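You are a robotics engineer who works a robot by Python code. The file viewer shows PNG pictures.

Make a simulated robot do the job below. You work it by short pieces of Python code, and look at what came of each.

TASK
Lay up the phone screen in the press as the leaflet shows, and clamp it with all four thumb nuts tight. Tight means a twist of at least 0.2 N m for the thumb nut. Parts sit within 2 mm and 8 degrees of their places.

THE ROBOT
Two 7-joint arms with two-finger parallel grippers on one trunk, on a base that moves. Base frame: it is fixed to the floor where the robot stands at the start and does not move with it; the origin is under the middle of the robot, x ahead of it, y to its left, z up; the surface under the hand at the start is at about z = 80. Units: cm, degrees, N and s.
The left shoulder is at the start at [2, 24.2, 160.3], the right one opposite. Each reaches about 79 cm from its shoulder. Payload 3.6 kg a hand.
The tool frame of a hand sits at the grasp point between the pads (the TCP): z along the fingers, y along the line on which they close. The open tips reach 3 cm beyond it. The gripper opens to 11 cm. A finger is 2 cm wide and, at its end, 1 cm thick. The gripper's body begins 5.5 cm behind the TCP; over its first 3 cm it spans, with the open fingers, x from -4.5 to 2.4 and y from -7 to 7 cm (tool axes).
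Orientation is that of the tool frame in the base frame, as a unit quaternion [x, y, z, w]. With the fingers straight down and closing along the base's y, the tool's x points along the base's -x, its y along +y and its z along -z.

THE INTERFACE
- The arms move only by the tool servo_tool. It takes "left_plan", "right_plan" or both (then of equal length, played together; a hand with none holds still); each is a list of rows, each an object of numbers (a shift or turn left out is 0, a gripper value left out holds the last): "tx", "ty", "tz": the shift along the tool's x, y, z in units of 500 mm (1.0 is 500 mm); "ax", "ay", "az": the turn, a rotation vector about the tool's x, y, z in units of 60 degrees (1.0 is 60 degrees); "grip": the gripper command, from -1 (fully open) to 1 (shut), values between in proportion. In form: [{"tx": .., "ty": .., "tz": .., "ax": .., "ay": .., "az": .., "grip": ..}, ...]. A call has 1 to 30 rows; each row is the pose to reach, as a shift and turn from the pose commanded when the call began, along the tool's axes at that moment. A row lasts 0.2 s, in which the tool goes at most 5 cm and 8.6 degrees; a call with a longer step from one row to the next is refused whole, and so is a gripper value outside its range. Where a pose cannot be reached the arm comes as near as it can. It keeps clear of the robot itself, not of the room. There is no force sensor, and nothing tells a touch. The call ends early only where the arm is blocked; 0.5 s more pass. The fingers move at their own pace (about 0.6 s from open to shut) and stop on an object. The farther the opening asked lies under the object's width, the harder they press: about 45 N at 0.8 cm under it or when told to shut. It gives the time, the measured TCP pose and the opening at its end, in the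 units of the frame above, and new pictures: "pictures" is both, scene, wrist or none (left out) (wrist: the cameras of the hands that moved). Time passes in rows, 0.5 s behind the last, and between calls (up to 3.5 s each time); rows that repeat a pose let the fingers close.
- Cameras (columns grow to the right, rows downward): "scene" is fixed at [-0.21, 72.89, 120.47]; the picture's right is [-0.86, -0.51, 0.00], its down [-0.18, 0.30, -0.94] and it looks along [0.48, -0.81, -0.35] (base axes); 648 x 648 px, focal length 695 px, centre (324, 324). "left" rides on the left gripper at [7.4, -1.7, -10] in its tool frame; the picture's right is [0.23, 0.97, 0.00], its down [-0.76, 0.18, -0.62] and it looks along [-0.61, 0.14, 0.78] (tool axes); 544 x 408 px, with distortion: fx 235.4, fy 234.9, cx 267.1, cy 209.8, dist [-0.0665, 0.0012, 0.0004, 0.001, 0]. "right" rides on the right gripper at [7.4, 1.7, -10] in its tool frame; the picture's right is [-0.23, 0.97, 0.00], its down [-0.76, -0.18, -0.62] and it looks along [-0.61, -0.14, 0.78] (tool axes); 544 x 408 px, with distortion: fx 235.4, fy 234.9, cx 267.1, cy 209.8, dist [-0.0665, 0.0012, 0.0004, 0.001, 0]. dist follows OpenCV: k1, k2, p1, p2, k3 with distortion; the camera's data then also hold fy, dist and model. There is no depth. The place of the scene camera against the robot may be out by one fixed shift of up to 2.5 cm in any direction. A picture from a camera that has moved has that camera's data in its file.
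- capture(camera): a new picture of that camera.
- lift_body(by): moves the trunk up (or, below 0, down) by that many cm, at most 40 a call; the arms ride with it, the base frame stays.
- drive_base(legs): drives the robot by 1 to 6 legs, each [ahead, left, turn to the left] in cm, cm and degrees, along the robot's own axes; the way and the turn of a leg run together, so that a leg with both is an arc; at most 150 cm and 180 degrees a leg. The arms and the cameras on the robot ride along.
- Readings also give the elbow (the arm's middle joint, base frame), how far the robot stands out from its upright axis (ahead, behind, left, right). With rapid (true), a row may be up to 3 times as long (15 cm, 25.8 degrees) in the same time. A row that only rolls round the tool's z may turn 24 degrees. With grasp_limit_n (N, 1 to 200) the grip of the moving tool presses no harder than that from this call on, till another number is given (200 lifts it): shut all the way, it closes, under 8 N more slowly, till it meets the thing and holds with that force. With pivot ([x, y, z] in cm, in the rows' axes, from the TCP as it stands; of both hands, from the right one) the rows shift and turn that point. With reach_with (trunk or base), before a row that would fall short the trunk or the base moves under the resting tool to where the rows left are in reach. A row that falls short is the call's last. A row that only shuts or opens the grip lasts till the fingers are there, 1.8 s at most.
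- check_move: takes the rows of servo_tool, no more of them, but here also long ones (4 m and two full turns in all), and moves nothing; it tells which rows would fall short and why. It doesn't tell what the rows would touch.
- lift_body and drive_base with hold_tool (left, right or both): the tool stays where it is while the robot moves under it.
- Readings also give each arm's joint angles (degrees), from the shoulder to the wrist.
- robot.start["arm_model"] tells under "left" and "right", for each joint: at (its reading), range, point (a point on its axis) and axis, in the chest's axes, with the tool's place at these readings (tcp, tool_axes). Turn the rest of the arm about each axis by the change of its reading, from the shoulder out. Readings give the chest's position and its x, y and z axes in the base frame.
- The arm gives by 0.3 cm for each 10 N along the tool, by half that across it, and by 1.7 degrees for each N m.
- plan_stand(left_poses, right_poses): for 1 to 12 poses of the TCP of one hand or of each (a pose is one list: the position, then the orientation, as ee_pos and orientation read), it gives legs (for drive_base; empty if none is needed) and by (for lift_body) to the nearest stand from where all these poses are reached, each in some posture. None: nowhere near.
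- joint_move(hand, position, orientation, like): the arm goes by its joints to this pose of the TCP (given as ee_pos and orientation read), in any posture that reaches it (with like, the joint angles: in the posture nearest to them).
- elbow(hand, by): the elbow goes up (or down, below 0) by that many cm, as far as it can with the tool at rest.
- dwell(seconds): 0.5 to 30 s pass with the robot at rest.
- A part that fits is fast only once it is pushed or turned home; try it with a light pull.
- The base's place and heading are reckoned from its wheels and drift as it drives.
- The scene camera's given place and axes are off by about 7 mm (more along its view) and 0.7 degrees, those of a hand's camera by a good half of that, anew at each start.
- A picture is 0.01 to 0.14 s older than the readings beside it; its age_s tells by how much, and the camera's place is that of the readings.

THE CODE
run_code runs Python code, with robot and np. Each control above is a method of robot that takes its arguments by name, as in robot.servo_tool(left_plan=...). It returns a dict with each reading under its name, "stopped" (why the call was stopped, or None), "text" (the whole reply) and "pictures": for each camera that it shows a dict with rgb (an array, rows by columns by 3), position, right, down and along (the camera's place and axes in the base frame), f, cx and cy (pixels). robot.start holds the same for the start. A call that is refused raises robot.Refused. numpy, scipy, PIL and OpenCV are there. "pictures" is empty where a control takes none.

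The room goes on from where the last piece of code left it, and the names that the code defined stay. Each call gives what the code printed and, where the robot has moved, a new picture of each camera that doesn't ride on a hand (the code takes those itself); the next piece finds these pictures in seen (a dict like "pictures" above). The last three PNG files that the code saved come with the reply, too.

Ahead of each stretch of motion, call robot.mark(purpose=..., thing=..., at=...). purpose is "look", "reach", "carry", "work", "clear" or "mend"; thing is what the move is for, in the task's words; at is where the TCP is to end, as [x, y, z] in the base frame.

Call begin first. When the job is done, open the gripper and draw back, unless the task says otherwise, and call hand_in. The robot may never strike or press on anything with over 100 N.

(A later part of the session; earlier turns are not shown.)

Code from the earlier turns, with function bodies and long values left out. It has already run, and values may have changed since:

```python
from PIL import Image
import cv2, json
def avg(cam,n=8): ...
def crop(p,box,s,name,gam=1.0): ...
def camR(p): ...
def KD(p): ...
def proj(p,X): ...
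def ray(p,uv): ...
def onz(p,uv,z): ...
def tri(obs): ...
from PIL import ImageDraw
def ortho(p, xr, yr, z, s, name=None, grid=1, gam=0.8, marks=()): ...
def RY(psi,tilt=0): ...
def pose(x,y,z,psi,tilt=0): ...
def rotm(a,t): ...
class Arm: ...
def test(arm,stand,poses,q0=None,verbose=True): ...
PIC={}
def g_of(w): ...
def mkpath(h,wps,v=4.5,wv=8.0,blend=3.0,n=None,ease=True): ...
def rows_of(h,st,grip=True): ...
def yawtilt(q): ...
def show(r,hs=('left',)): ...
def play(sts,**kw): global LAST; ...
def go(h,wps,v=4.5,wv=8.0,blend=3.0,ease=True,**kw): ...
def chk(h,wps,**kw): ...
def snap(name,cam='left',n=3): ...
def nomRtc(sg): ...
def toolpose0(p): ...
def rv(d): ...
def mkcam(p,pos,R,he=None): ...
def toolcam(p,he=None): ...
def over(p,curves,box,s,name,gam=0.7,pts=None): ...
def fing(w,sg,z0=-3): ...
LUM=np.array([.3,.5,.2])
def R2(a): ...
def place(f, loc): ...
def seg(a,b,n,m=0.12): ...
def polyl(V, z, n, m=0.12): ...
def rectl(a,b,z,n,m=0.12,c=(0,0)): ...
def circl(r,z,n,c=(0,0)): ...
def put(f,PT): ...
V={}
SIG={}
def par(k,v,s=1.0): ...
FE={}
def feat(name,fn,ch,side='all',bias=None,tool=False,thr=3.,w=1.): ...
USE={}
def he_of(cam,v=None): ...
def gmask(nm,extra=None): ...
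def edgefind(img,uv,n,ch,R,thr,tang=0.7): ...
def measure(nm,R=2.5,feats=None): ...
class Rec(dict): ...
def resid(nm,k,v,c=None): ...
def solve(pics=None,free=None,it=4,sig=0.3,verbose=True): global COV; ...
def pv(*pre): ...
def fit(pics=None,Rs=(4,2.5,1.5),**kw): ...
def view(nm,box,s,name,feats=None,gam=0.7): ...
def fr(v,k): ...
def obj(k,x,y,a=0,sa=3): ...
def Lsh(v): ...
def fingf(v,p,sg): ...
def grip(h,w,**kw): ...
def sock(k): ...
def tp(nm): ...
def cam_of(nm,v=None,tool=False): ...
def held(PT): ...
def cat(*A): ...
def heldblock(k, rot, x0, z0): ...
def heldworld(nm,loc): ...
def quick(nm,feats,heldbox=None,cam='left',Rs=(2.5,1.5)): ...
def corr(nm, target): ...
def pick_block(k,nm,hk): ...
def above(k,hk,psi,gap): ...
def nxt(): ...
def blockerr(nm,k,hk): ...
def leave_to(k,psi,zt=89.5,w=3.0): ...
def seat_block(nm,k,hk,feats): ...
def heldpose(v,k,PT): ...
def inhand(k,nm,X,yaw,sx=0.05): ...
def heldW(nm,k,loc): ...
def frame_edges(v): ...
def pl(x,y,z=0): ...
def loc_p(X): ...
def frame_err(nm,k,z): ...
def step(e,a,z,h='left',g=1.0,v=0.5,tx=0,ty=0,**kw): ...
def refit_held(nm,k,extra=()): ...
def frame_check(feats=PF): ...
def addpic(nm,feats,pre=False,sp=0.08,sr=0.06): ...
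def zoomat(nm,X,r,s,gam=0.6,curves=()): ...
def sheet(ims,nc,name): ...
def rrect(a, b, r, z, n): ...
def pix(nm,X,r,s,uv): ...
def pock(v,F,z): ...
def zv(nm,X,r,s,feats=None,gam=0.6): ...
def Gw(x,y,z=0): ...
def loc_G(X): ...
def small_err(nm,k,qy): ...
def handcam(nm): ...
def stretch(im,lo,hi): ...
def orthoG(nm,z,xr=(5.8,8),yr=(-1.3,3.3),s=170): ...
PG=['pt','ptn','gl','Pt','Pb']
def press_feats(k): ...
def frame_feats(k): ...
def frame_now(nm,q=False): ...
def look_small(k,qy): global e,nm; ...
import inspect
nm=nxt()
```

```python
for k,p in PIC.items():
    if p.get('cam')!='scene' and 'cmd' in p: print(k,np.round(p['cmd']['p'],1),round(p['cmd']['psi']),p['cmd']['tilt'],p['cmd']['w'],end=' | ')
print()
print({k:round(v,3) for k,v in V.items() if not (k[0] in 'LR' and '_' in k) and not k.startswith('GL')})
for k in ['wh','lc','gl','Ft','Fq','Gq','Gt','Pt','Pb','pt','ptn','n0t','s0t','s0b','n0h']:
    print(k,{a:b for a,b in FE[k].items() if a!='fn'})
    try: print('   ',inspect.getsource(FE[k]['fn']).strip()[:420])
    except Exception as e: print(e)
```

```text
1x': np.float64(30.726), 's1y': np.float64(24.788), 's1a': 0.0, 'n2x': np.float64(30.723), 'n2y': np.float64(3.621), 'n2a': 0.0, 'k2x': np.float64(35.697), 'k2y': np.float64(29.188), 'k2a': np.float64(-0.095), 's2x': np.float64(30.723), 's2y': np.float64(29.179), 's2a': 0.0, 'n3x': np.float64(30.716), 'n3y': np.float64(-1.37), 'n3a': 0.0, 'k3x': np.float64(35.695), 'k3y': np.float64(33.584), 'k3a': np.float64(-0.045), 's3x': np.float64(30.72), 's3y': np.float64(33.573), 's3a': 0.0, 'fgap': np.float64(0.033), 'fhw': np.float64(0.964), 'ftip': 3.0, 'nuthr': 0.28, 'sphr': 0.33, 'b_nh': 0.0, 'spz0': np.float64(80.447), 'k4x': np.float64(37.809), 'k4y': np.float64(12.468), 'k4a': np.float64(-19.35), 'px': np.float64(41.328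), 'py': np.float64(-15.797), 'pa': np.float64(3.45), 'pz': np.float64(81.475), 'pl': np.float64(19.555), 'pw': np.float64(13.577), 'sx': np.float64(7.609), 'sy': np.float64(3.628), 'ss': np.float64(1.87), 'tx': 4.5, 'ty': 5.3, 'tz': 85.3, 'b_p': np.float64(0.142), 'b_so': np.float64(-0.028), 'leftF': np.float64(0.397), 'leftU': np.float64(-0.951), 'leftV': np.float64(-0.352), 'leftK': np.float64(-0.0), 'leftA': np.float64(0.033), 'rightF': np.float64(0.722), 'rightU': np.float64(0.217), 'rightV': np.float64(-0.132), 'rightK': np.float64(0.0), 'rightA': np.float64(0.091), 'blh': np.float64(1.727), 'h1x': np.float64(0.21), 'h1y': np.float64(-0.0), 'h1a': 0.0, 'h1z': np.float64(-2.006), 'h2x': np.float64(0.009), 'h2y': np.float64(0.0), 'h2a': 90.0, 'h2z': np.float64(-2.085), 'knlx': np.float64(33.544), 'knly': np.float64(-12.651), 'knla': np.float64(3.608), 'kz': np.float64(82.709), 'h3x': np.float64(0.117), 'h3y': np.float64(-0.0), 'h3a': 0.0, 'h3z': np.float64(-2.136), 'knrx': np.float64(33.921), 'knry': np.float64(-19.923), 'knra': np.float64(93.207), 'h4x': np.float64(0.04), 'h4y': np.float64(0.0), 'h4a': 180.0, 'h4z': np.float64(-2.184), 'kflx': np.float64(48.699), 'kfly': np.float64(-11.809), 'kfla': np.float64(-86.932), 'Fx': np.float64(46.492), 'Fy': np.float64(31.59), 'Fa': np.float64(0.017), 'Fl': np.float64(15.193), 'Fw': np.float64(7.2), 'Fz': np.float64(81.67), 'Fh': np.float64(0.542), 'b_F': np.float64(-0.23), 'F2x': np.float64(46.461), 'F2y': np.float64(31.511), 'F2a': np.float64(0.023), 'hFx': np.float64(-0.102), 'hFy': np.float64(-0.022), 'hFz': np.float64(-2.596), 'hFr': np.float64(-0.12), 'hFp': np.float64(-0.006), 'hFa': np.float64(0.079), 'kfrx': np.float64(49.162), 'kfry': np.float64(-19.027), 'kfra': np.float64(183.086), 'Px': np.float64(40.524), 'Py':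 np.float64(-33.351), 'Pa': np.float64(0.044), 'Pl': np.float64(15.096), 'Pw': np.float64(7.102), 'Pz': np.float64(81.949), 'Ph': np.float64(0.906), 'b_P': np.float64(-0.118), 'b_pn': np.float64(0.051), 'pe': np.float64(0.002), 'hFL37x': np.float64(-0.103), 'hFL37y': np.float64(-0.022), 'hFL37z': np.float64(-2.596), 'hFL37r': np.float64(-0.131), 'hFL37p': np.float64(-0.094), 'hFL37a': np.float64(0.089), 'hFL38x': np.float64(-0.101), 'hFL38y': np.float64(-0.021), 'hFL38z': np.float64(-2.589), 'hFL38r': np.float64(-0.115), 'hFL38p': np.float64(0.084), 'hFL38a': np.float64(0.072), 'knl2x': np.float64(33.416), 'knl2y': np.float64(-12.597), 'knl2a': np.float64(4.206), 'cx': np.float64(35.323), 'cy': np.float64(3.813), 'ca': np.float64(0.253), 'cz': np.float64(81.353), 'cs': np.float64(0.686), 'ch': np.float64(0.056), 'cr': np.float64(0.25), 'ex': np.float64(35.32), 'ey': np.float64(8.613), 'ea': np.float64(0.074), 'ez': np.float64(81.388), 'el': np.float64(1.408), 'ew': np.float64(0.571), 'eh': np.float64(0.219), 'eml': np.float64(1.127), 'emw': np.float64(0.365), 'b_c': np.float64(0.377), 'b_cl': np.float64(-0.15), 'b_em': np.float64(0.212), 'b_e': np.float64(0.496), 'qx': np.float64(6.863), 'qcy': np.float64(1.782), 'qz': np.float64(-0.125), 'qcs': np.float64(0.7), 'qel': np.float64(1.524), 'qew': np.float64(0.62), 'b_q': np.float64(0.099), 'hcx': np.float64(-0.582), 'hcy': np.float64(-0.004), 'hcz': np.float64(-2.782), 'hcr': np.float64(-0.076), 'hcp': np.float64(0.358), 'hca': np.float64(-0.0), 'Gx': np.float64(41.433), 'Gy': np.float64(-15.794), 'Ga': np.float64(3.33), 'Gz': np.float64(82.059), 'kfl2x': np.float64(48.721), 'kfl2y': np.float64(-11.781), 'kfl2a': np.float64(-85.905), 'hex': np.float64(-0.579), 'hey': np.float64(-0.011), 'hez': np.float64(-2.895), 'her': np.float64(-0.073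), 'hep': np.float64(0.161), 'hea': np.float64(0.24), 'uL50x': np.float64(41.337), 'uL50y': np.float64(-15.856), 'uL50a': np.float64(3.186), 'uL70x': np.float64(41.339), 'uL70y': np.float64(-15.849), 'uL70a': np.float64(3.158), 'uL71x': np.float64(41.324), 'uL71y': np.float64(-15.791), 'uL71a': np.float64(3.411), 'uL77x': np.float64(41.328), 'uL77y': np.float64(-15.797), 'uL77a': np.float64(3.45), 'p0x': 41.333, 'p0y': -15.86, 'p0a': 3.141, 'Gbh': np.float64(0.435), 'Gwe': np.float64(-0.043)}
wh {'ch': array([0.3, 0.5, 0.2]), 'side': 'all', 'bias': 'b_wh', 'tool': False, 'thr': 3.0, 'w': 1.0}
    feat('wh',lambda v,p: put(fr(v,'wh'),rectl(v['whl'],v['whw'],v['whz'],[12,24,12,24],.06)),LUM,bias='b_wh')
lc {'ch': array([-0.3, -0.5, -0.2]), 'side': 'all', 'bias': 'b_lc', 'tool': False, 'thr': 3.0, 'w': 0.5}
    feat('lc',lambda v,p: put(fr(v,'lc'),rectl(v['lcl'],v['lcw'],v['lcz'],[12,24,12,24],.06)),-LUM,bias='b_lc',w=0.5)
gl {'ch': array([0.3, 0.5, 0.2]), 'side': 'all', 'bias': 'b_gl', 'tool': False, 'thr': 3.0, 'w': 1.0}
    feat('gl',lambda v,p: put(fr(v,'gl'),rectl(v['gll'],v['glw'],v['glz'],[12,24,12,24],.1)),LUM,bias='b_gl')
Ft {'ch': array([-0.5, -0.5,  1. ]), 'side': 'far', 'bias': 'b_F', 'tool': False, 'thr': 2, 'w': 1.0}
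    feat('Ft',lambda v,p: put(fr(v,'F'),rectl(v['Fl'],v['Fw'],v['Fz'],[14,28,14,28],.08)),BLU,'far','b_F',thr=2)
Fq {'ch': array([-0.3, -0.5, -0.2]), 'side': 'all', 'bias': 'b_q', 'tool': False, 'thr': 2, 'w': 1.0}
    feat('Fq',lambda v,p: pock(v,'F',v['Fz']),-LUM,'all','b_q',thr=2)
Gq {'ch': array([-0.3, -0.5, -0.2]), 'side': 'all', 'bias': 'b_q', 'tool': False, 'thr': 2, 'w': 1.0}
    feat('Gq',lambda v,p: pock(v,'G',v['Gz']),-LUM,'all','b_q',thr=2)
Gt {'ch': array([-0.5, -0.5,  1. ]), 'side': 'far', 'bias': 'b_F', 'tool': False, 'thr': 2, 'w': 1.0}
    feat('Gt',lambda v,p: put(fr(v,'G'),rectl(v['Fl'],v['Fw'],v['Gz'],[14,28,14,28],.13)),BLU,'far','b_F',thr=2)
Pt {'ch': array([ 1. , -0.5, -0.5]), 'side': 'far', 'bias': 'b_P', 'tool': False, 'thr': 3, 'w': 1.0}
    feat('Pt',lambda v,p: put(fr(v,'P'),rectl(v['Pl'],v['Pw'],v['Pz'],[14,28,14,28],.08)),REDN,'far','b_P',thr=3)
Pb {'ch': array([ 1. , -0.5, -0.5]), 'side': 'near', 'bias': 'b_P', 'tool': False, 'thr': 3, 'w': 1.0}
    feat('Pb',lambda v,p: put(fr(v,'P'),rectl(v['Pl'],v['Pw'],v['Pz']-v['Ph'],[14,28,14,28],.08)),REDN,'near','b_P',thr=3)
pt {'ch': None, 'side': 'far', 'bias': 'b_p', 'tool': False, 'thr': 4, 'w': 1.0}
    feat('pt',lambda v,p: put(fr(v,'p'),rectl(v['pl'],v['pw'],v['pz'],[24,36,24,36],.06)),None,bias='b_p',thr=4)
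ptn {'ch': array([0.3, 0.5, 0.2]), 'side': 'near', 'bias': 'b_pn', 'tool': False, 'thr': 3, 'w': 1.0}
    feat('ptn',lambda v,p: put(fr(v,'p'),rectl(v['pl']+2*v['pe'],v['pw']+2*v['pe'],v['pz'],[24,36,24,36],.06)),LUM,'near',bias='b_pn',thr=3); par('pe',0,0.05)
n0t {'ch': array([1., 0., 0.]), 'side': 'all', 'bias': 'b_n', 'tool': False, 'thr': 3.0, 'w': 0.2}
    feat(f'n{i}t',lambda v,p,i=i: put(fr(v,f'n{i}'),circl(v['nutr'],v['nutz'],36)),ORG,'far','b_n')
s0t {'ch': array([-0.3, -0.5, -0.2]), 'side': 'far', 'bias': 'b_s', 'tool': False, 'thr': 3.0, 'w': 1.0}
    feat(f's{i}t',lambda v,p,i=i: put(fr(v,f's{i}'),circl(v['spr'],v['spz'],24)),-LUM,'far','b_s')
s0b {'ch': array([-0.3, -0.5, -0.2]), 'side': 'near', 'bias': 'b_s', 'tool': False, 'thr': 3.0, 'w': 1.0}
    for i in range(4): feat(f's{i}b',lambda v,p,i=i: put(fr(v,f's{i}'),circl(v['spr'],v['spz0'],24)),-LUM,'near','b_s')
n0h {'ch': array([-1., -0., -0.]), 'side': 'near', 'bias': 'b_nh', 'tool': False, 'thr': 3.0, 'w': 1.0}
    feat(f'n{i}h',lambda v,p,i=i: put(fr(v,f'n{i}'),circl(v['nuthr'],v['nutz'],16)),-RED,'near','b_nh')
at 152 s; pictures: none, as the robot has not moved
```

```python
s=''
for k,p in PIC.items():
    if p.get('cam')!='scene' and 'cmd' in p: s+=f"{k}:{np.round(p['cmd']['p'],1).tolist()},{round(p['cmd']['psi'])} "
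print(s)
print({k:round(float(V[k]),3) for k in V if k[:2] in('wh','lc','gl') or k.startswith('b_') or k.startswith('nut') or k.startswith('sp')})
```

```text
L0:[38.1, 15.6, 110.0],0 R0:[38.9, -20.6, 104.6],0 L1:[35.5, 20.3, 97.0],0 L2:[35.4, 19.9, 97.1],0 R2:[34.0, -43.3, 100.1],0 L3:[35.4, 19.9, 97.1],0 L4:[35.4, 19.9, 97.0],0 R4:[33.9, -43.2, 100.1],0 L5:[35.7, 20.5, 88.0],0 L6:[35.7, 20.5, 88.0],0 L7:[37.8, 12.6, 84.1],-19 L8:[33.6, -12.7, 87.0],3 L9:[33.5, -12.7, 85.6],3 L10:[33.5, -12.7, 84.4],3 L11:[33.5, -12.7, 83.9],3 L12:[33.5, -12.7, 84.7],3 L13:[33.5, -12.7, 85.0],3 L14:[33.5, -12.7, 84.4],3 L15:[35.7, 24.8, 86.6],-90 L15g:[35.7, 24.7, 84.1],-90 L16:[34.0, -19.9, 86.0],3 L17:[33.9, -20.0, 85.5],3 L18:[33.9, -19.9, 84.5],3 L19:[35.7, 29.1, 86.2],0 L19g:[35.8, 29.2, 84.3],0 L20:[48.8, -11.7, 86.3],-87 L21:[48.9, -11.6, 85.7],-87 L22:[48.8, -11.6, 85.6],-87 L23:[48.8, -11.7, 85.5],-87 L24:[48.8, -11.8, 85.1],-87 L25:[48.7, -11.7, 84.8],-87 L26:[35.7, 33.6, 86.2],-180 L26g:[35.8, 33.7, 84.3],-180 L27:[49.1, -19.1, 86.4],3 L28:[49.1, -19.0, 85.8],3 L29:[49.2, -19.0, 85.2],3 L30:[49.3, -19.0, 84.8],3 L31:[49.3, -19.1, 84.6],3 L32:[46.5, 31.6, 86.4],0 L33:[46.6, 31.5, 84.3],0 L34:[46.6, 31.5, 84.3],0 L35:[41.4, -15.8, 86.5],3 L36:[41.4, -15.7, 85.9],3 L37:[41.4, -15.8, 85.5],3 L38:[41.5, -15.7, 84.3],3 L39:[34.8, 3.8, 85.3],-180 L40:[34.8, 3.8, 84.1],-180 L41:[34.6, 3.8, 84.1],-180 L42:[34.6, 3.8, 84.2],-180 L43:[34.7, 3.8, 84.2],-180 L44:[34.7, 3.8, 84.1],-180 L45:[34.7, 3.8, 84.1],-180 L46:[47.5, -13.7, 86.0],-177 L47:[47.5, -13.8, 85.2],-177 L48:[47.5, -13.7, 84.7],-177 L49:[47.5, -13.6, 84.8],-177 L50:[47.5, -13.5, 84.8],-177 L51:[47.5, -13.6, 84.9],-177 L52:[47.5, -13.6, 85.0],-177 L53:[47.4, -13.6, 84.9],-177 L54:[47.4, -13.7, 85.1],-177 L55:[47.4, -13.7, 85.2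],-177 L56:[47.4, -13.7, 84.9],-177 L57:[47.4, -13.5, 84.9],-177 L58:[47.5, -13.4, 84.9],-177 L59:[47.6, -13.8, 84.9],-177 L60:[47.7, -13.8, 84.9],-177 L61:[47.7, -13.9, 85.0],-177 L62:[47.6, -13.7, 85.2],-177 L63:[47.6, -13.7, 85.4],-177 L64:[47.5, -13.6, 85.2],-177 L65:[47.5, -13.6, 85.0],-177 L66:[47.8, -13.9, 84.8],-177 L67:[47.8, -13.9, 84.8],-177 L68:[47.4, -13.4, 84.8],-177 L69:[47.7, -13.9, 84.8],-177 L70:[47.6, -13.8, 84.9],-177 L71:[47.6, -13.8, 84.9],-177 L72:[34.8, 8.6, 85.0],-180 L73:[34.7, 8.6, 84.3],-180 L74:[34.7, 8.6, 84.3],-180 L75:[34.7, 8.6, 84.3],-180 L76:[34.7, 8.6, 84.3],-180 L77:[47.7, -15.6, 85.8],-177 L78:[47.6, -15.4, 85.4],-177 L79:[47.6, -15.4, 84.9],-177 L80:[47.7, -15.6, 84.9],-177 L81:[47.7, -15.6, 84.9],-177 L82:[47.7, -15.6, 84.9],-177 L83:[47.7, -15.7, 84.9],-177 L84:[47.7, -15.7, 85.0],-177 L85:[47.7, -15.6, 85.0],-177 
{'whx': 46.504, 'why': 21.802, 'wha': 0.001, 'whl': 13.022, 'whw': 6.209, 'whz': 81.228, 'b_wh': 0.064, 'glx': 46.521, 'gly': 2.015, 'gla': 0.024, 'gll': 14.87, 'glw': 6.868, 'glz': 81.203, 'b_gl': 0.125, 'lcx': 46.497, 'lcy': 12.014, 'lca': 0.027, 'lcl': 13.186, 'lcw': 6.411, 'lcz': 81.224, 'b_lc': -0.416, 'nutr': 1.293, 'nutz': 81.69, 'spr': 0.803, 'spz': 81.729, 'b_n': 0.279, 'b_k': -0.019, 'b_k2': 0.039, 'b_s': -0.144, 'nuthr': 0.28, 'sphr': 0.33, 'b_nh': 0.0, 'spz0': 80.447, 'b_p': 0.142, 'b_so': -0.028, 'b_F': -0.23, 'b_P': -0.118, 'b_pn': 0.051, 'b_c': 0.377, 'b_cl': -0.15, 'b_em': 0.212, 'b_e': 0.496, 'b_q': 0.099}
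at 152 s; pictures: none, as the robot has not moved
```

```python
def orthoF(nm,f,z,xr,yr,s,grid=0.5):
    c=dict(cam_of(nm)); Rz=rv([0,0,f[2]]); o=np.array([f[0],f[1],0])
    c['position']=Rz.T@(c['position']-o)
    for k in ('right','down','along'): c[k]=Rz.T@c[k]
    c['rgb']=np.clip(PIC[nm]['f32'],0,255).astype(np.uint8)
    return ortho(c,xr,yr,z,s,None,grid=grid,gam=1.0)
ims=[stretch(orthoF(n,fr(V,'F'),V['Fz']-0.13,(-8.2,8.2),(-4.2,4.2),60,grid=1),10,130) for n in ['L32','L15','L26']]
sheet(ims,3,'a.png')
for n in ['L32','L15','L26','L19','L77','L46']: print(n, cam_of(n)['position'].round(1))
ims=[stretch(orthoF(n,fr(V,'G'),V['Gz']-0.13,(-8.2,8.2),(-4.2,4.2),60,grid=1),10,130) for n in ['L85','L77']]
sheet(ims,2,'b.png')
```

```text
L32 [39.  30.3 96.2]
L15 [34.3 32.2 96.5]
L26 [43.  34.9 95.9]
L19 [28.3 27.8 95.9]
L77 [ 55.1 -13.8  95.6]
L46 [ 54.7 -11.8  95.8]
at 152 s; pictures: a.png, b.png
```

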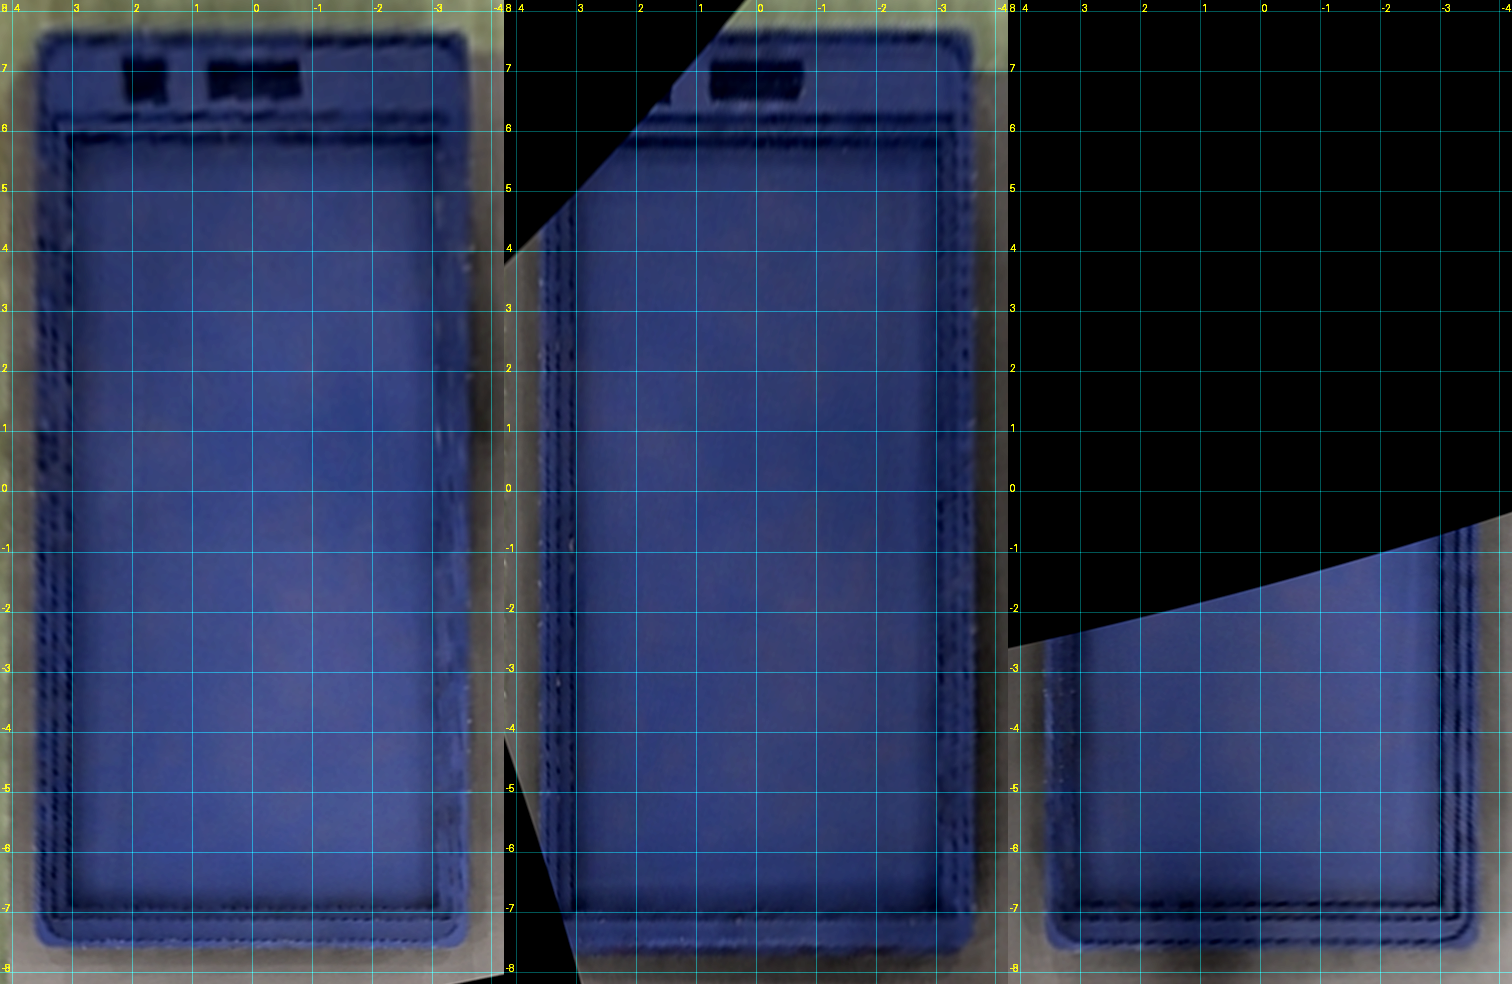

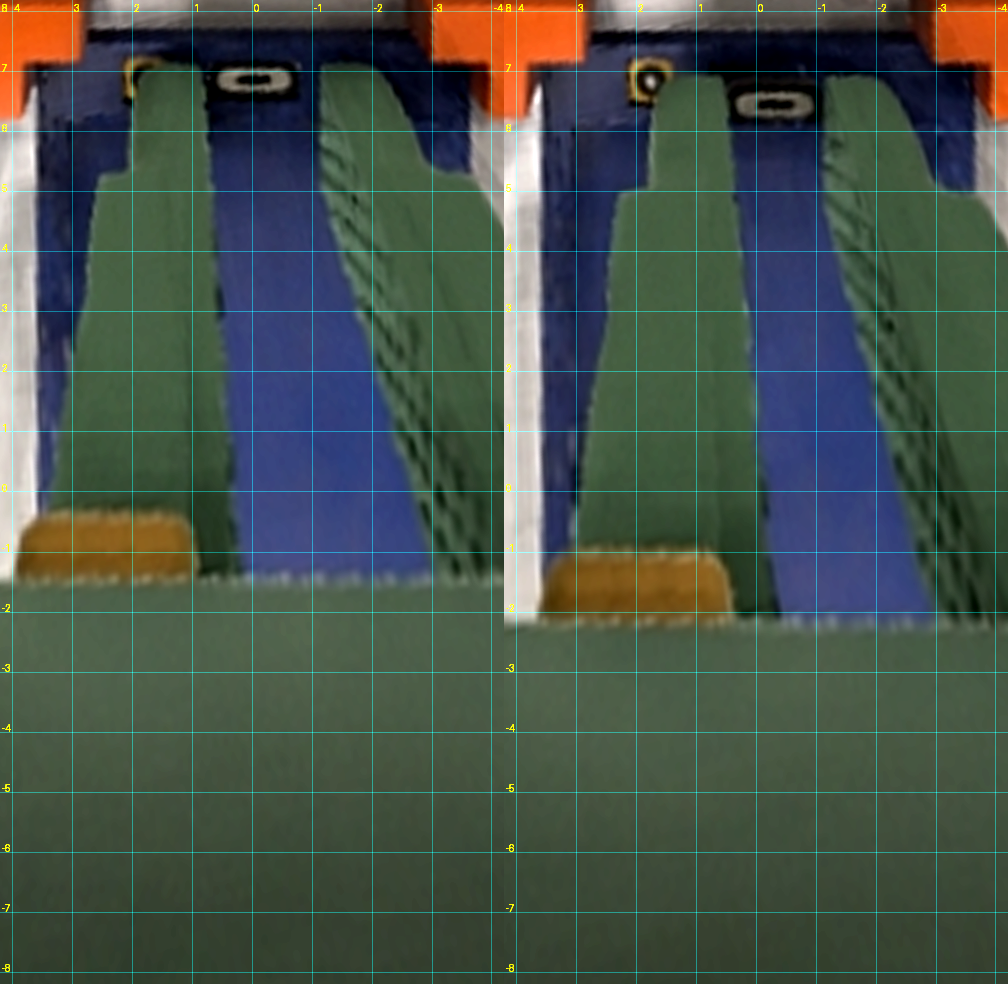

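```python
try:
    import matplotlib; matplotlib.use('Agg'); import matplotlib.pyplot as plt; HAVE=True
except Exception as e: HAVE=False; print(e)
def prof(nm,f,z,axis,rng,across,n=None):
    t=np.arange(rng[0],rng[1],0.01); a=np.linspace(across[0],across[1],120)
    T,A=np.meshgrid(t,a,indexing='ij'); L=np.stack([T,A,0*T+z] if axis==0 else [A,T,0*T+z],-1).reshape(-1,3)
    uv=proj(cam_of(nm),place(f,L)).reshape(len(t),len(a),2).astype(np.float32)
    im=cv2.remap(PIC[nm]['f32'].astype(np.float32),uv[...,0],uv[...,1],cv2.INTER_CUBIC)@LUM
    return t,im.mean(1)
def plotp(curves,name,W=1400,H=300):
    I=Image.new('RGB',(W,H*len(curves)),'white'); d=ImageDraw.Draw(I)
    for j,cs in enumerate(curves):
        t=cs[0][1]; lo=min(c[2].min() for c in cs); hi=max(c[2].max() for c in cs)
        X=lambda x:(x-t[0])/(t[-1]-t[0])*(W-1)
        for x in np.arange(np.ceil(t[0]*10)/10,t[-1],0.1): d.line([(X(x),j*H),(X(x),j*H+H)],fill=(220,220,220)); d.text((X(x)+2,j*H+2),'%.1f'%x,fill='black')
        for i,(lab,t_,y) in enumerate(cs):
            col=['red','green','blue','purple','orange','black'][i]
            d.line([(X(a),j*H+H-5-(b-lo)/(hi-lo)*(H-25)) for a,b in zip(t_,y)],fill=col,width=2); d.text((5,j*H+20+12*i),lab,fill=col)
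    I.save(name)
F=fr(V,'F'); zz=V['Fz']
def loc_cam(nm,f): return np.round(np.r_[(cam_of(nm)['position'][:2]-f[:2])@R2(f[2]),cam_of(nm)['position'][2]-zz],1)
cv=[[(n+str(loc_cam(n,F)),*prof(n,F,zz,0,(5.3,7.8),(-2.8,-1.1))) for n in ['L32','L15','L19','L33']],
    [(n+str(loc_cam(n,F)),*prof(n,F,zz,0,(-7.9,-6.3),(-2.5,2.5))) for n in ['L32','L15','L26','L26g']],
    [(n+str(loc_cam(n,F)),*prof(n,F,zz,1,(-3.9,-2.6),(-6,-3))) for n in ['L32','L15','L26','L26g']],
    [(n+str(loc_cam(n,F)),*prof(n,F,zz,1,(2.6,3.9),(-6,-3))) for n in ['L32','L15','L26','L19']]]
plotp(cv,'a.png')
```

```text
No module named 'matplotlib'
at 152 s; pictures: a.png
```

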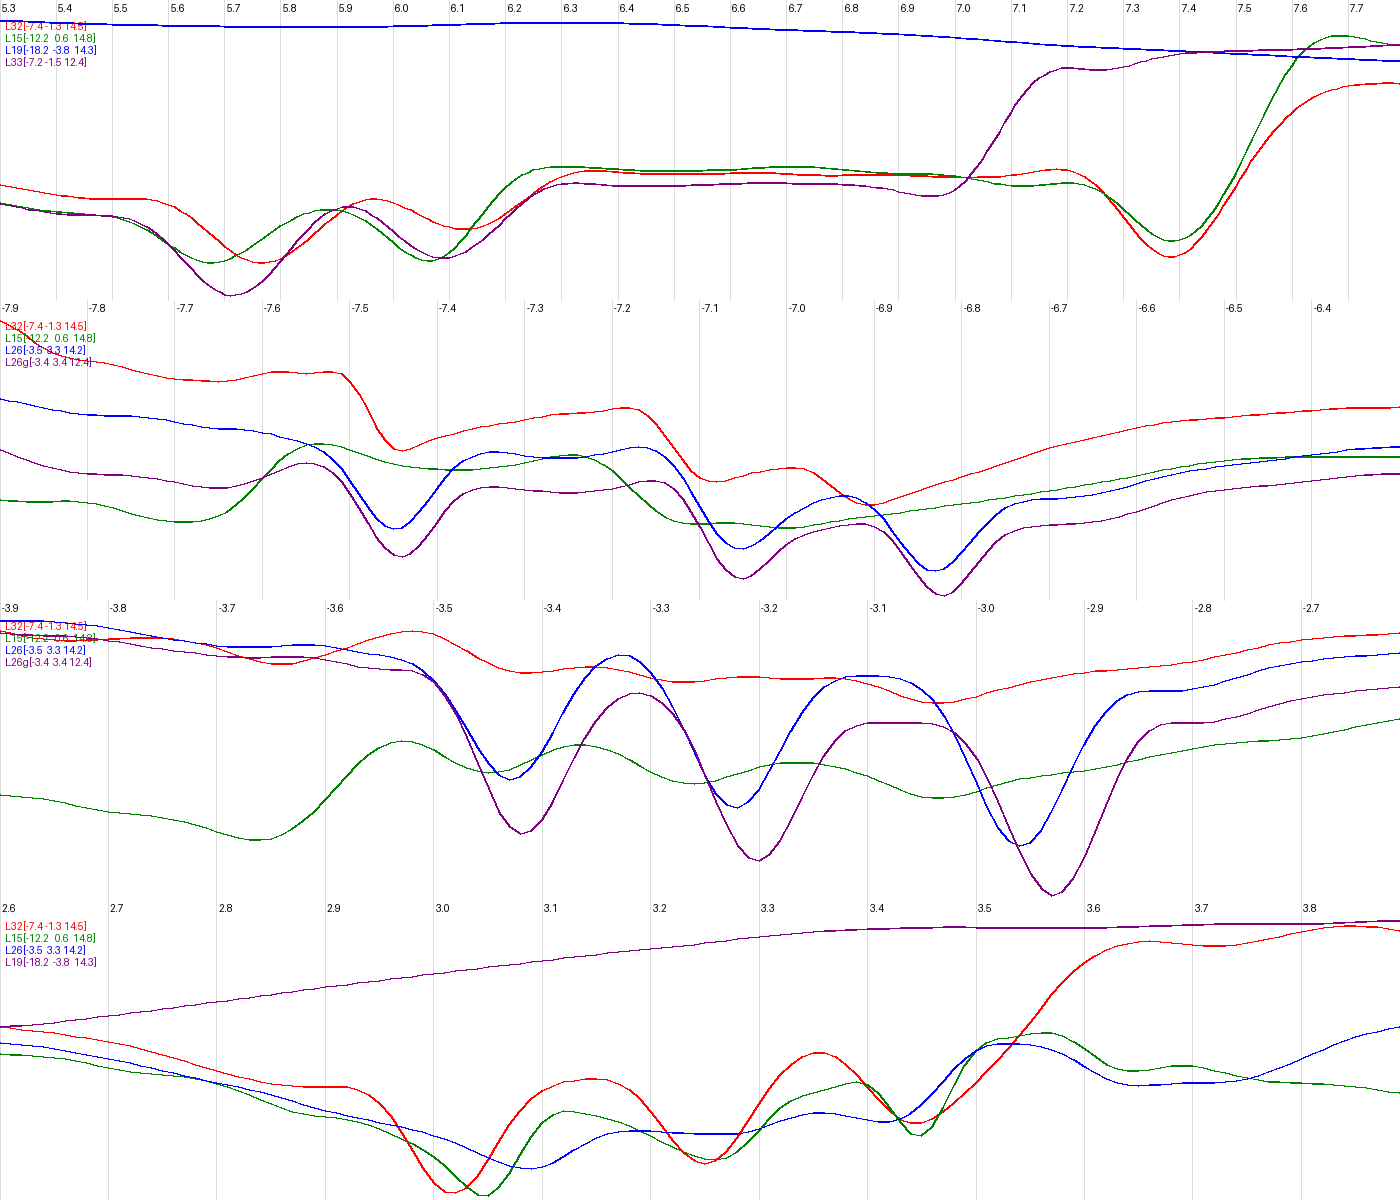

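```python
robot.mark(purpose="reach", thing="white backlight sheet", at=[46.5,21.8,84.05])
go('left',[dict(p=[47.7,-15.6,86.0],v=2.0,blend=0.5),dict(p=[47.6,-15.0,90.5],w=3.0,blend=2.5),dict(p=[46.5,18.0,90.0],psi=-180,w=7.6,blend=4),dict(p=[46.5,21.8,88.0],blend=1.5),dict(p=[46.5,21.8,85.4],v=2.5)])
nm=nxt(); quick(nm,['wh','lc','gl']+[f's{i}t' for i in range(4)]+[f's{i}b' for i in range(4)],Rs=(5,3,1.5))
view(nm,(0,0,544,408),2,'a.png')
```

```text
left t 155.5 cmd [46.5 21.8 85.4] -180.0 err [-0.18 -0.29 -0.09] yaw 180.0 lean [-0.11  0.23] w 7.6 q [35.5, 45.4, -25.8, 100.9, 100.6, -131.7, -105.0] elb [20.07, 32.38, 98.99] chest [5.42, -13.36, 118.36] 
{'L86': (171, 0.14)}
L86 pos [46.524 21.514 85.363] yaw -179.97 lean [-0.12  0.11] true-cmd [ 0.02 -0.29 -0.04]
at 156 s; pictures: scene, a.png
```

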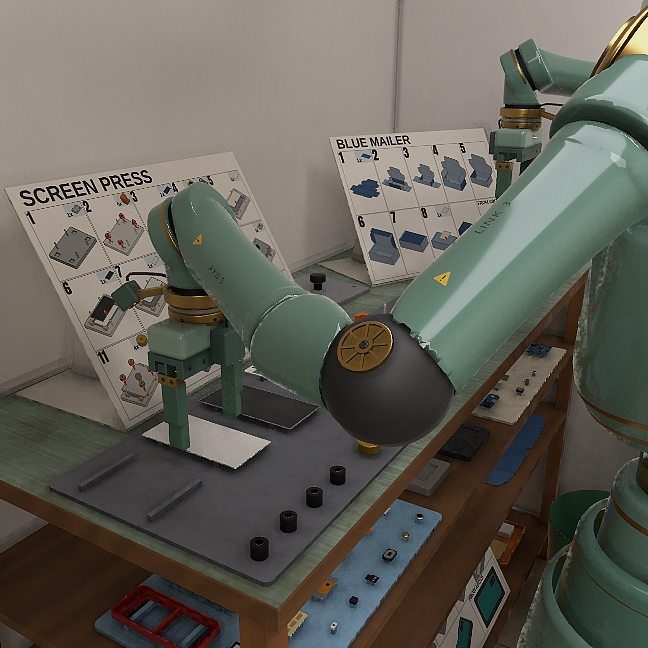

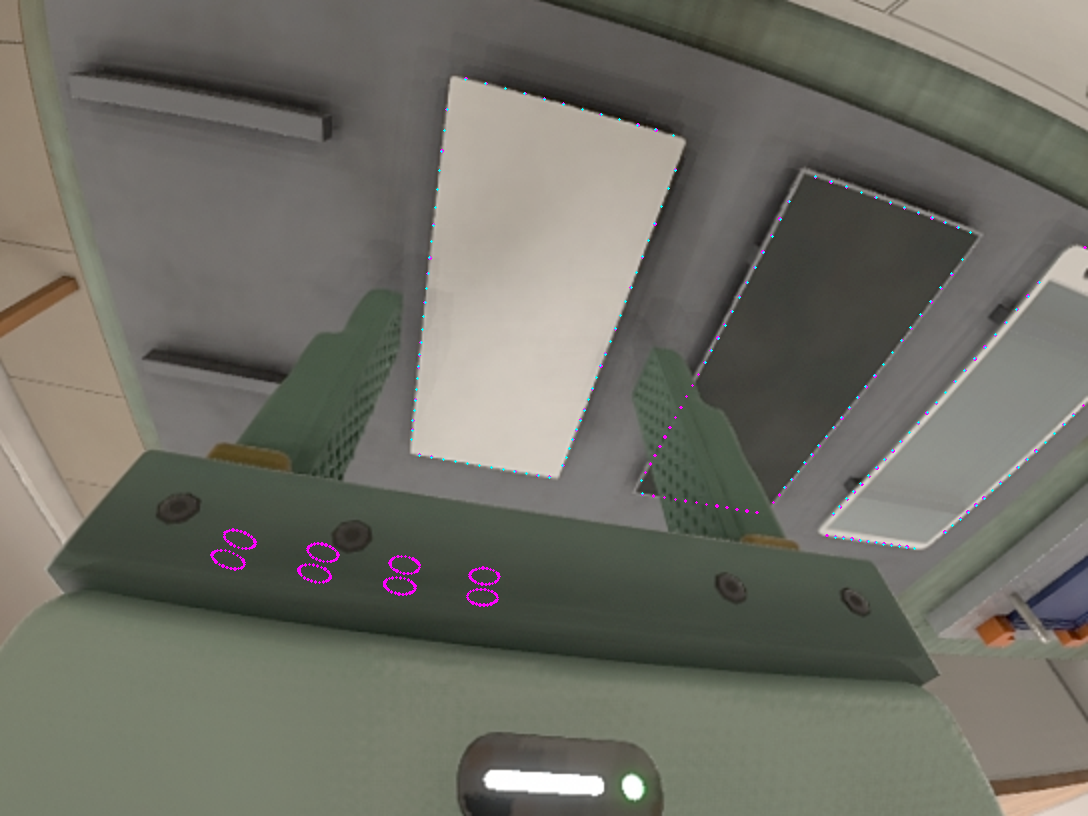

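```python
go('left',[dict(dp=[-0.02,0.22,-1.30],w=7.0)],v=1.0)
nm=nxt(); quick(nm,['wh','lc','gl'],Rs=(4,2,1.5))
view(nm,(150,20,400,270),4,'a.png')
```

```text
left t 156.4 cmd [46.48 22.02 84.1 ] -180.0 err [ 0.01 -0.3  -0.06] yaw 180.0 lean [-0.23  0.23] w 7.06 q [34.0, 44.3, -25.1, 99.5, 97.5, -129.7, -107.8] elb [19.99, 31.59, 98.5] chest [5.41, -13.35, 118.36] 
{'L87': (160, 0.18)}
L87 pos [46.52  21.7   84.002] yaw -179.92 lean [-0.26  0.03] true-cmd [ 0.04 -0.32 -0.1 ]
at 156 s; pictures: scene, a.png
```

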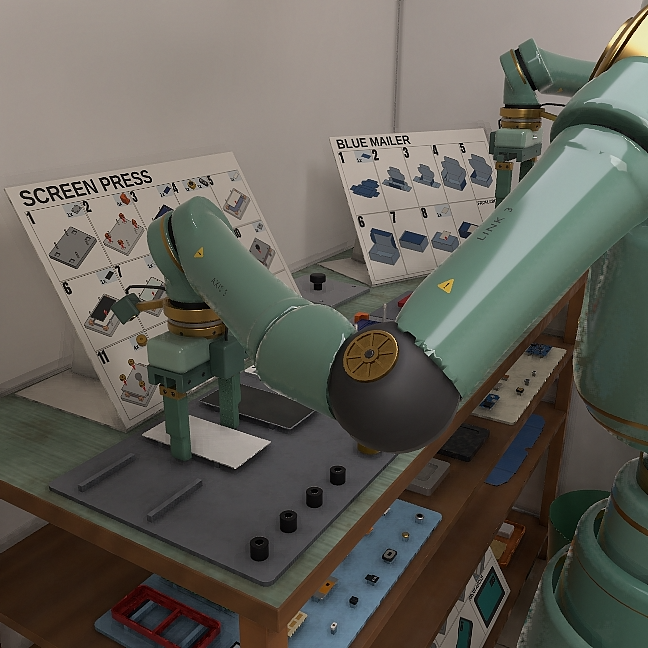

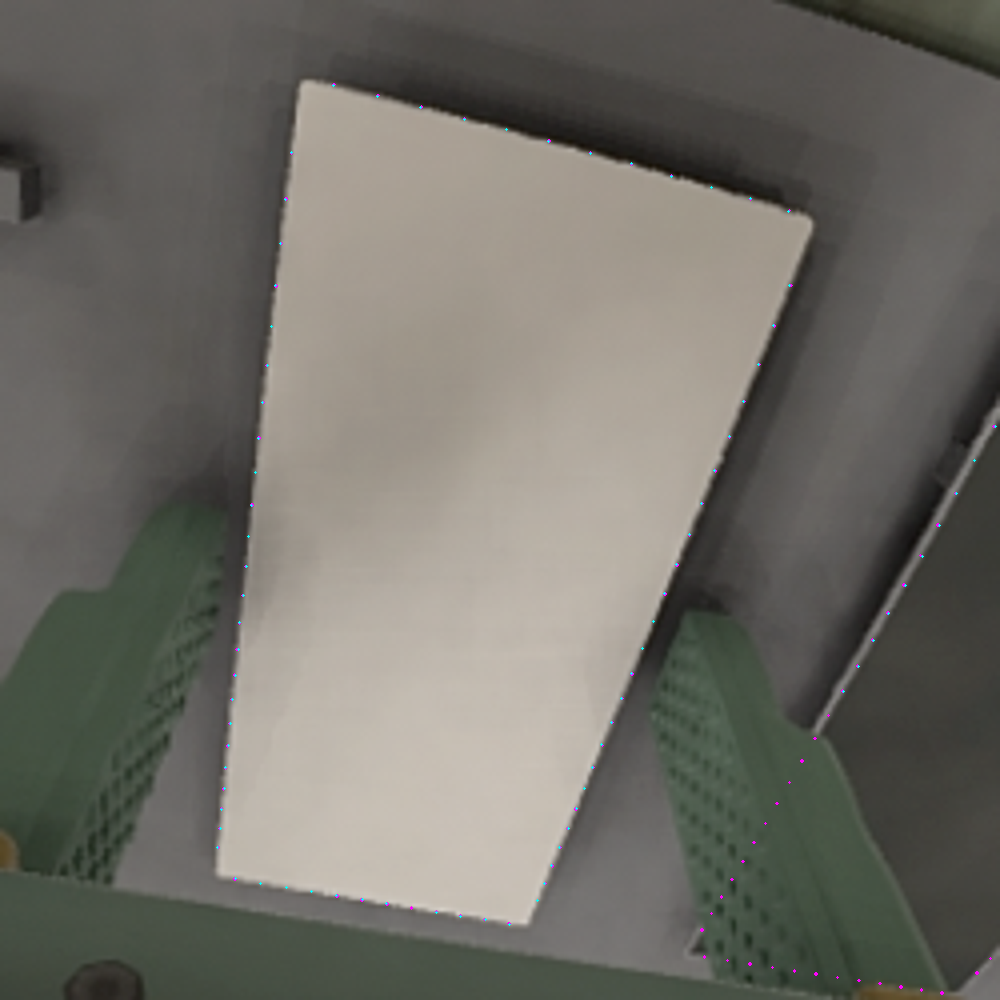

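```python
grip('left',0.0,grasp_limit_n=8)
def sheet_feat(k,src,tool=True):
    ch=FE[src]['ch']
    feat(k,lambda v,p: heldpose(v,k,rectl(v[src+'l'],v[src+'w'],0,[14,28,14,28],.06 if src!='gl' else .1)),ch,'all','b_'+src,tool=True,thr=3)
nm=nxt(); quick(nm,['lc','gl'],heldbox=[((-6.6,6.6),(-3.2,3.2),(2.7,2.95))],Rs=(4,2,1.5))
t=tp(nm)[0]
inhand('hw',nm,[V['whx'],t[1],V['whz']],V['wha']); SIG['hwp']=0.5; SIG['hwa']=0.3; SIG['hwz']=0.04
sheet_feat('hw','wh'); USE[nm].append('hw'); fit([nm],Rs=(4,2,1.5),free=lambda u:u.startswith('hw') or u.startswith(nm+'_'))
print({s:round(V['hw'+s],3) for s in 'xyzrpa'},{s:round(COV['hw'+s],3) for s in 'xyzrpa'})
view(nm,(150,20,400,270),4,'a.png')
```

```text
left t 158.0 cmd [46.48 22.02 84.1 ] -180.0 err [-0.04 -0.26 -0.06] yaw -179.89 lean [-0.34  0.11] w 6.15 q [34.0, 44.5, -25.1, 99.5, 97.7, -129.7, -107.8] elb [20.09, 31.83, 98.37] chest [5.41, -13.35, 118.36] 
{'L88': (91, 0.13)}
L88 pos [46.433 21.714 83.956] yaw -179.85 lean [-0.37 -0.05] true-cmd [-0.05 -0.31 -0.14]
in hand [-8.900e-02 -2.000e-03 -2.727e+00] [5.8000e-01 7.0000e-02 1.7985e+02]
{'L88': (175, 0.17)}
{'x': np.float64(0.025), 'y': np.float64(-0.018), 'z': np.float64(-2.777), 'r': np.float64(0.555), 'p': np.float64(0.186), 'a': np.float64(179.969)} {'x': np.float64(0.008), 'y': np.float64(0.006), 'z': np.float64(0.018), 'r': np.float64(0.099), 'p': np.float64(0.182), 'a': np.float64(0.091)}
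at 158 s; pictures: scene, a.png
```

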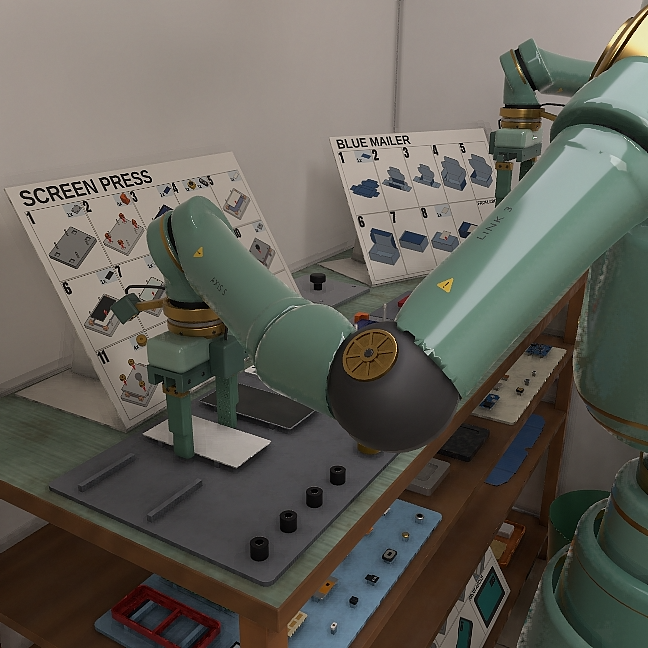

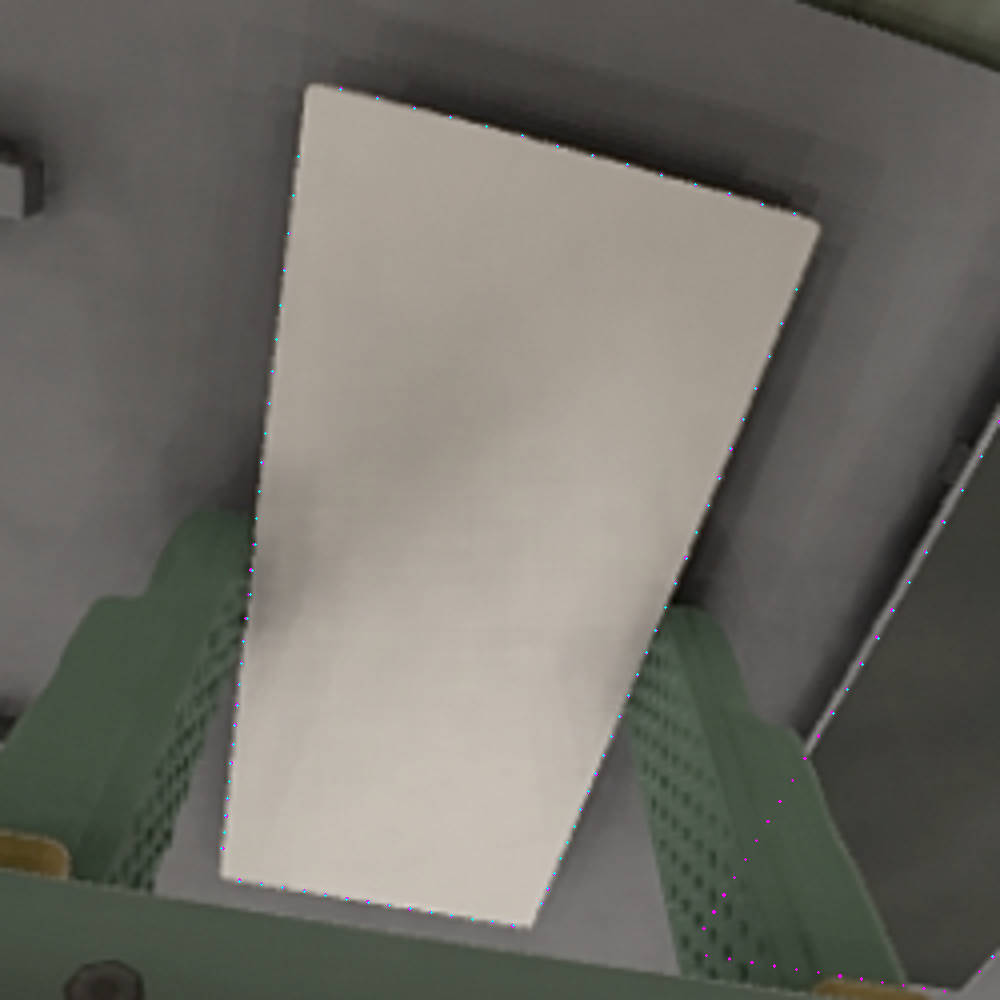

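```python
par('hwr',0.0,0.15); par('hwp',0.2,0.4); par('hwa',180,0.3); par('hwx',0.02,0.05)
T=Gw(-0.40,0)
robot.mark(purpose="carry", thing="white backlight sheet", at=[T[0],T[1],85.15])
go('left',[dict(dp=[0,-0.1,1.2],v=1.5,blend=0.6),dict(p=[46.0,19.5,89.6],blend=3),dict(p=[T[0]+0.3,T[1]+2.0,89.6],psi=V['Ga']-180,blend=2.0),dict(p=[T[0],T[1],88.0],v=2.5,blend=1),dict(p=[T[0],T[1],86.1],v=1.5)])
def look_sheet(k,src,cx,show_=True):
    global nm,e,ea
    nm=nxt(); hl=V[src+'l']/2+0.05; hw=V[src+'w']/2+0.05; z=-V[k+'z']
    quick(nm,[f for f in PG if f!=src],heldbox=[((-hl,hl),(-hw,hw),(z-0.03,z+0.15))],Rs=(5,3,1.5))
    USE[nm].append(k); fit([nm],Rs=(3,1.5),free=lambda u:u in [k+s for s in 'xyzrpa'])
    frame_now(nm)
    c=loc_G(heldW(nm,k,[[0,0,0],[-6.5,0,0],[6.5,0,0]])); d=c[2]-c[1]; ea=(np.degrees(np.arctan2(d[1],d[0]))+90)%180-90
    tip=loc_G(heldworld(nm,[0,0,-3.1]))[0]; e=np.array([c[0,0]-cx,c[0,1],tip[2]])
    print(nm,'sheet off pocket',e[:2].round(3),'yaw',round(ea,2),'tips above rim',round(e[2],3),'ends z',c[1:,2].round(2),'in hand',[round(V[k+s],3) for s in 'xyzrpa'])
    if show_: view(nm,(120,0,440,280),3.5,'a.png')
    return e,ea
look_sheet('hw','wh',-0.40)
```

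```text
left t 161.6 cmd [ 41.03 -15.82  86.1 ] -176.7 err [ 0.06  0.08 -0.14] yaw -177.02 lean [-0.23  0.11] w 6.15 q [57.1, 4.6, -66.8, 95.0, 100.5, -137.7, -49.8] elb [31.52, 10.75, 98.18] chest [5.42, -13.27, 118.35] 
{'L89': (108, 0.22)}
L89 pos [ 41.112 -15.743  85.962] yaw -177.1 lean [-0.3   0.06] true-cmd [ 0.08  0.07 -0.14]
{'L89': (192, 0.18)}
{'L89': (219, 0.18)}
frame in press [[ 0.132 -0.019  0.584]] 0.07
L89 sheet off pocket [0.021 0.103] yaw -0.63 tips above rim 0.803 ends z [1.14 1.14] in hand [np.float64(0.02), np.float64(-0.013), np.float64(-2.76), np.float64(-0.019), np.float64(0.285), np.float64(179.997)]
at 162 s; pictures: scene, a.png
```

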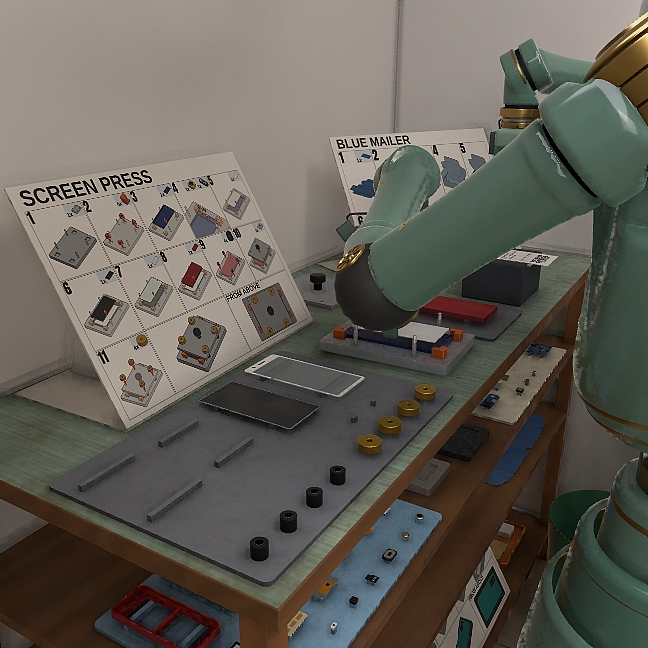

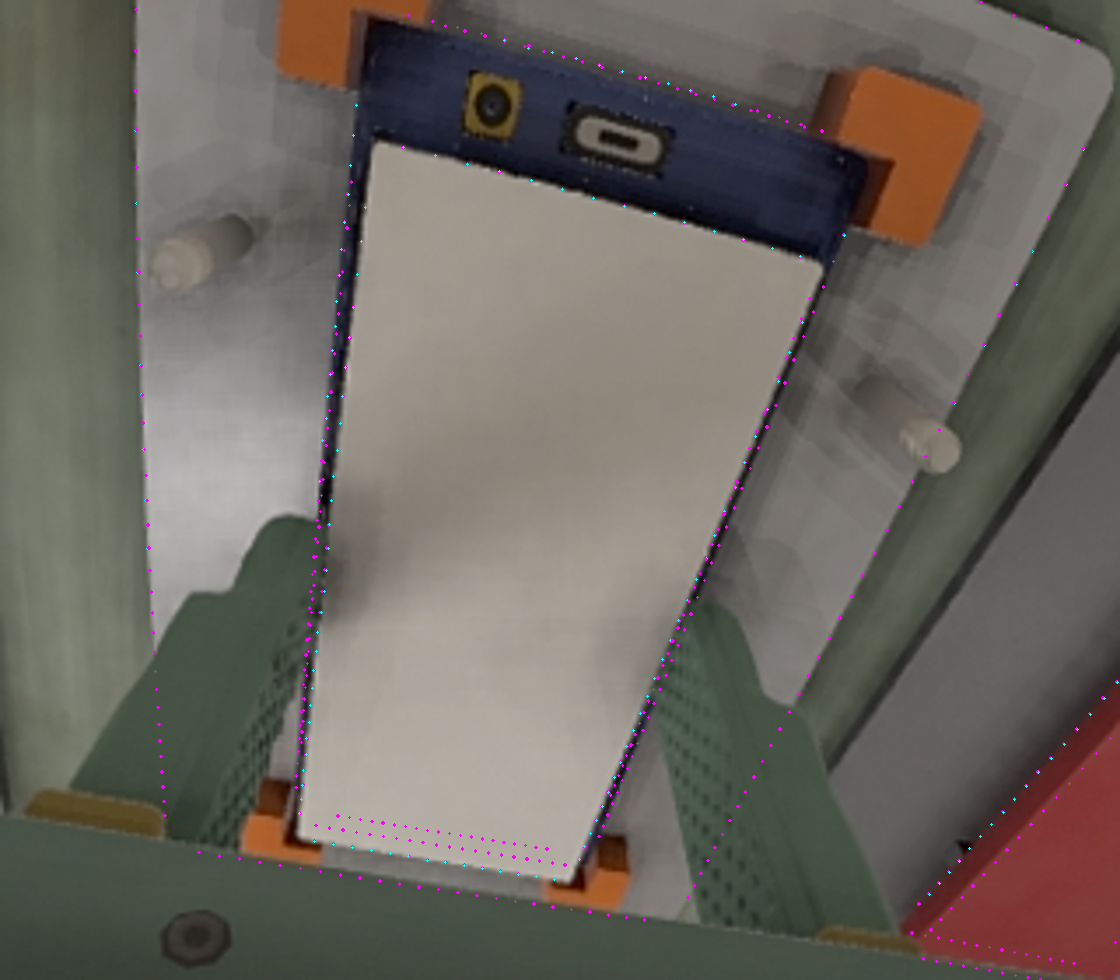

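```python
def look_sheet(k,src,cx,show_=True,nm_=None):
    global nm,e,ea
    hl=V[src+'l']/2-0.1; hw=V[src+'w']/2-0.1; z=-V[k+'z']; hb=[((-hl,hl),(-hw,hw),(z-0.03,z+0.15))]; fs=[f for f in PG if f!=src]+['kfl2','kfr']
    if nm_ is None: nm=nxt(); quick(nm,fs,heldbox=hb,Rs=(5,3,1.5))
    else: nm=nm_; PIC[nm]['held']=hb; USE[nm]=fs; fit([nm],Rs=(3,1.5),free=lambda u:u.startswith(nm+'_')); print(tp(nm))
    USE[nm].append(k); fit([nm],Rs=(3,1.5),free=lambda u:u in [k+s for s in 'xyzrpa'])
    frame_now(nm)
    c=loc_G(heldW(nm,k,[[0,0,0],[-6.5,0,0],[6.5,0,0]])); d=c[2]-c[1]; ea=(np.degrees(np.arctan2(d[1],d[0]))+90)%180-90
    tip=loc_G(heldworld(nm,[0,0,-3.1]))[0]; e=np.array([c[0,0]-cx,c[0,1],tip[2]])
    print(nm,'sheet off pocket',e[:2].round(3),'yaw',round(ea,2),'tips above rim',round(e[2],3),'ends z',c[1:,2].round(2),'in hand',[round(float(V[k+s]),3) for s in 'xyzrpa'])
    if show_: view(nm,(120,0,440,280),3.5,'a.png')
    return e,ea
look_sheet('hw','wh',-0.40,False,'L89')
step(e,ea,0.15,g=0.85,v=0.6)
look_sheet('hw','wh',-0.40)
```

```text
{'L89': (143, 0.36)}
(array([ 41.10004256, -15.76535374,  85.96902679]), np.float64(-177.15689259812297), array([-0.28105269,  0.11227531]))
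{'L89': (224, 0.24)}
{'L89': (255, 0.24)}
frame in press [[ 0.12  -0.03   0.584]] -0.05
L89 sheet off pocket [0.02  0.095] yaw -0.56 tips above rim 0.81 ends z [1.15 1.15] in hand [0.02, -0.013, -2.76, -0.019, 0.285, 179.997]
left t 162.6 cmd [ 41.02 -15.9   85.44] -176.2 err [-0.31  0.12 -0.08] yaw -176.45 lean [-0.46  0.1 ] w 6.15 q [55.5, 4.2, -66.1, 94.6, 99.0, -137.9, -50.2] elb [30.87, 10.48, 97.34] chest [5.42, -13.26, 118.39] 
{'L90': (136, 0.33)}
L90 pos [ 40.931 -15.827  85.381] yaw -176.62 lean [-0.43  0.03] true-cmd [-0.09  0.07 -0.06]
{'L90': (220, 0.26)}
{'L90': (272, 0.25)}
frame in press [[ 0.14  -0.027  0.584]] 0.05
L90 sheet off pocket [-0.183  0.036] yaw -0.12 tips above rim 0.221 ends z [0.57 0.55] in hand [0.023, -0.011, -2.761, -0.019, 0.306, 179.993]
at 163 s; pictures: scene, a.png
```

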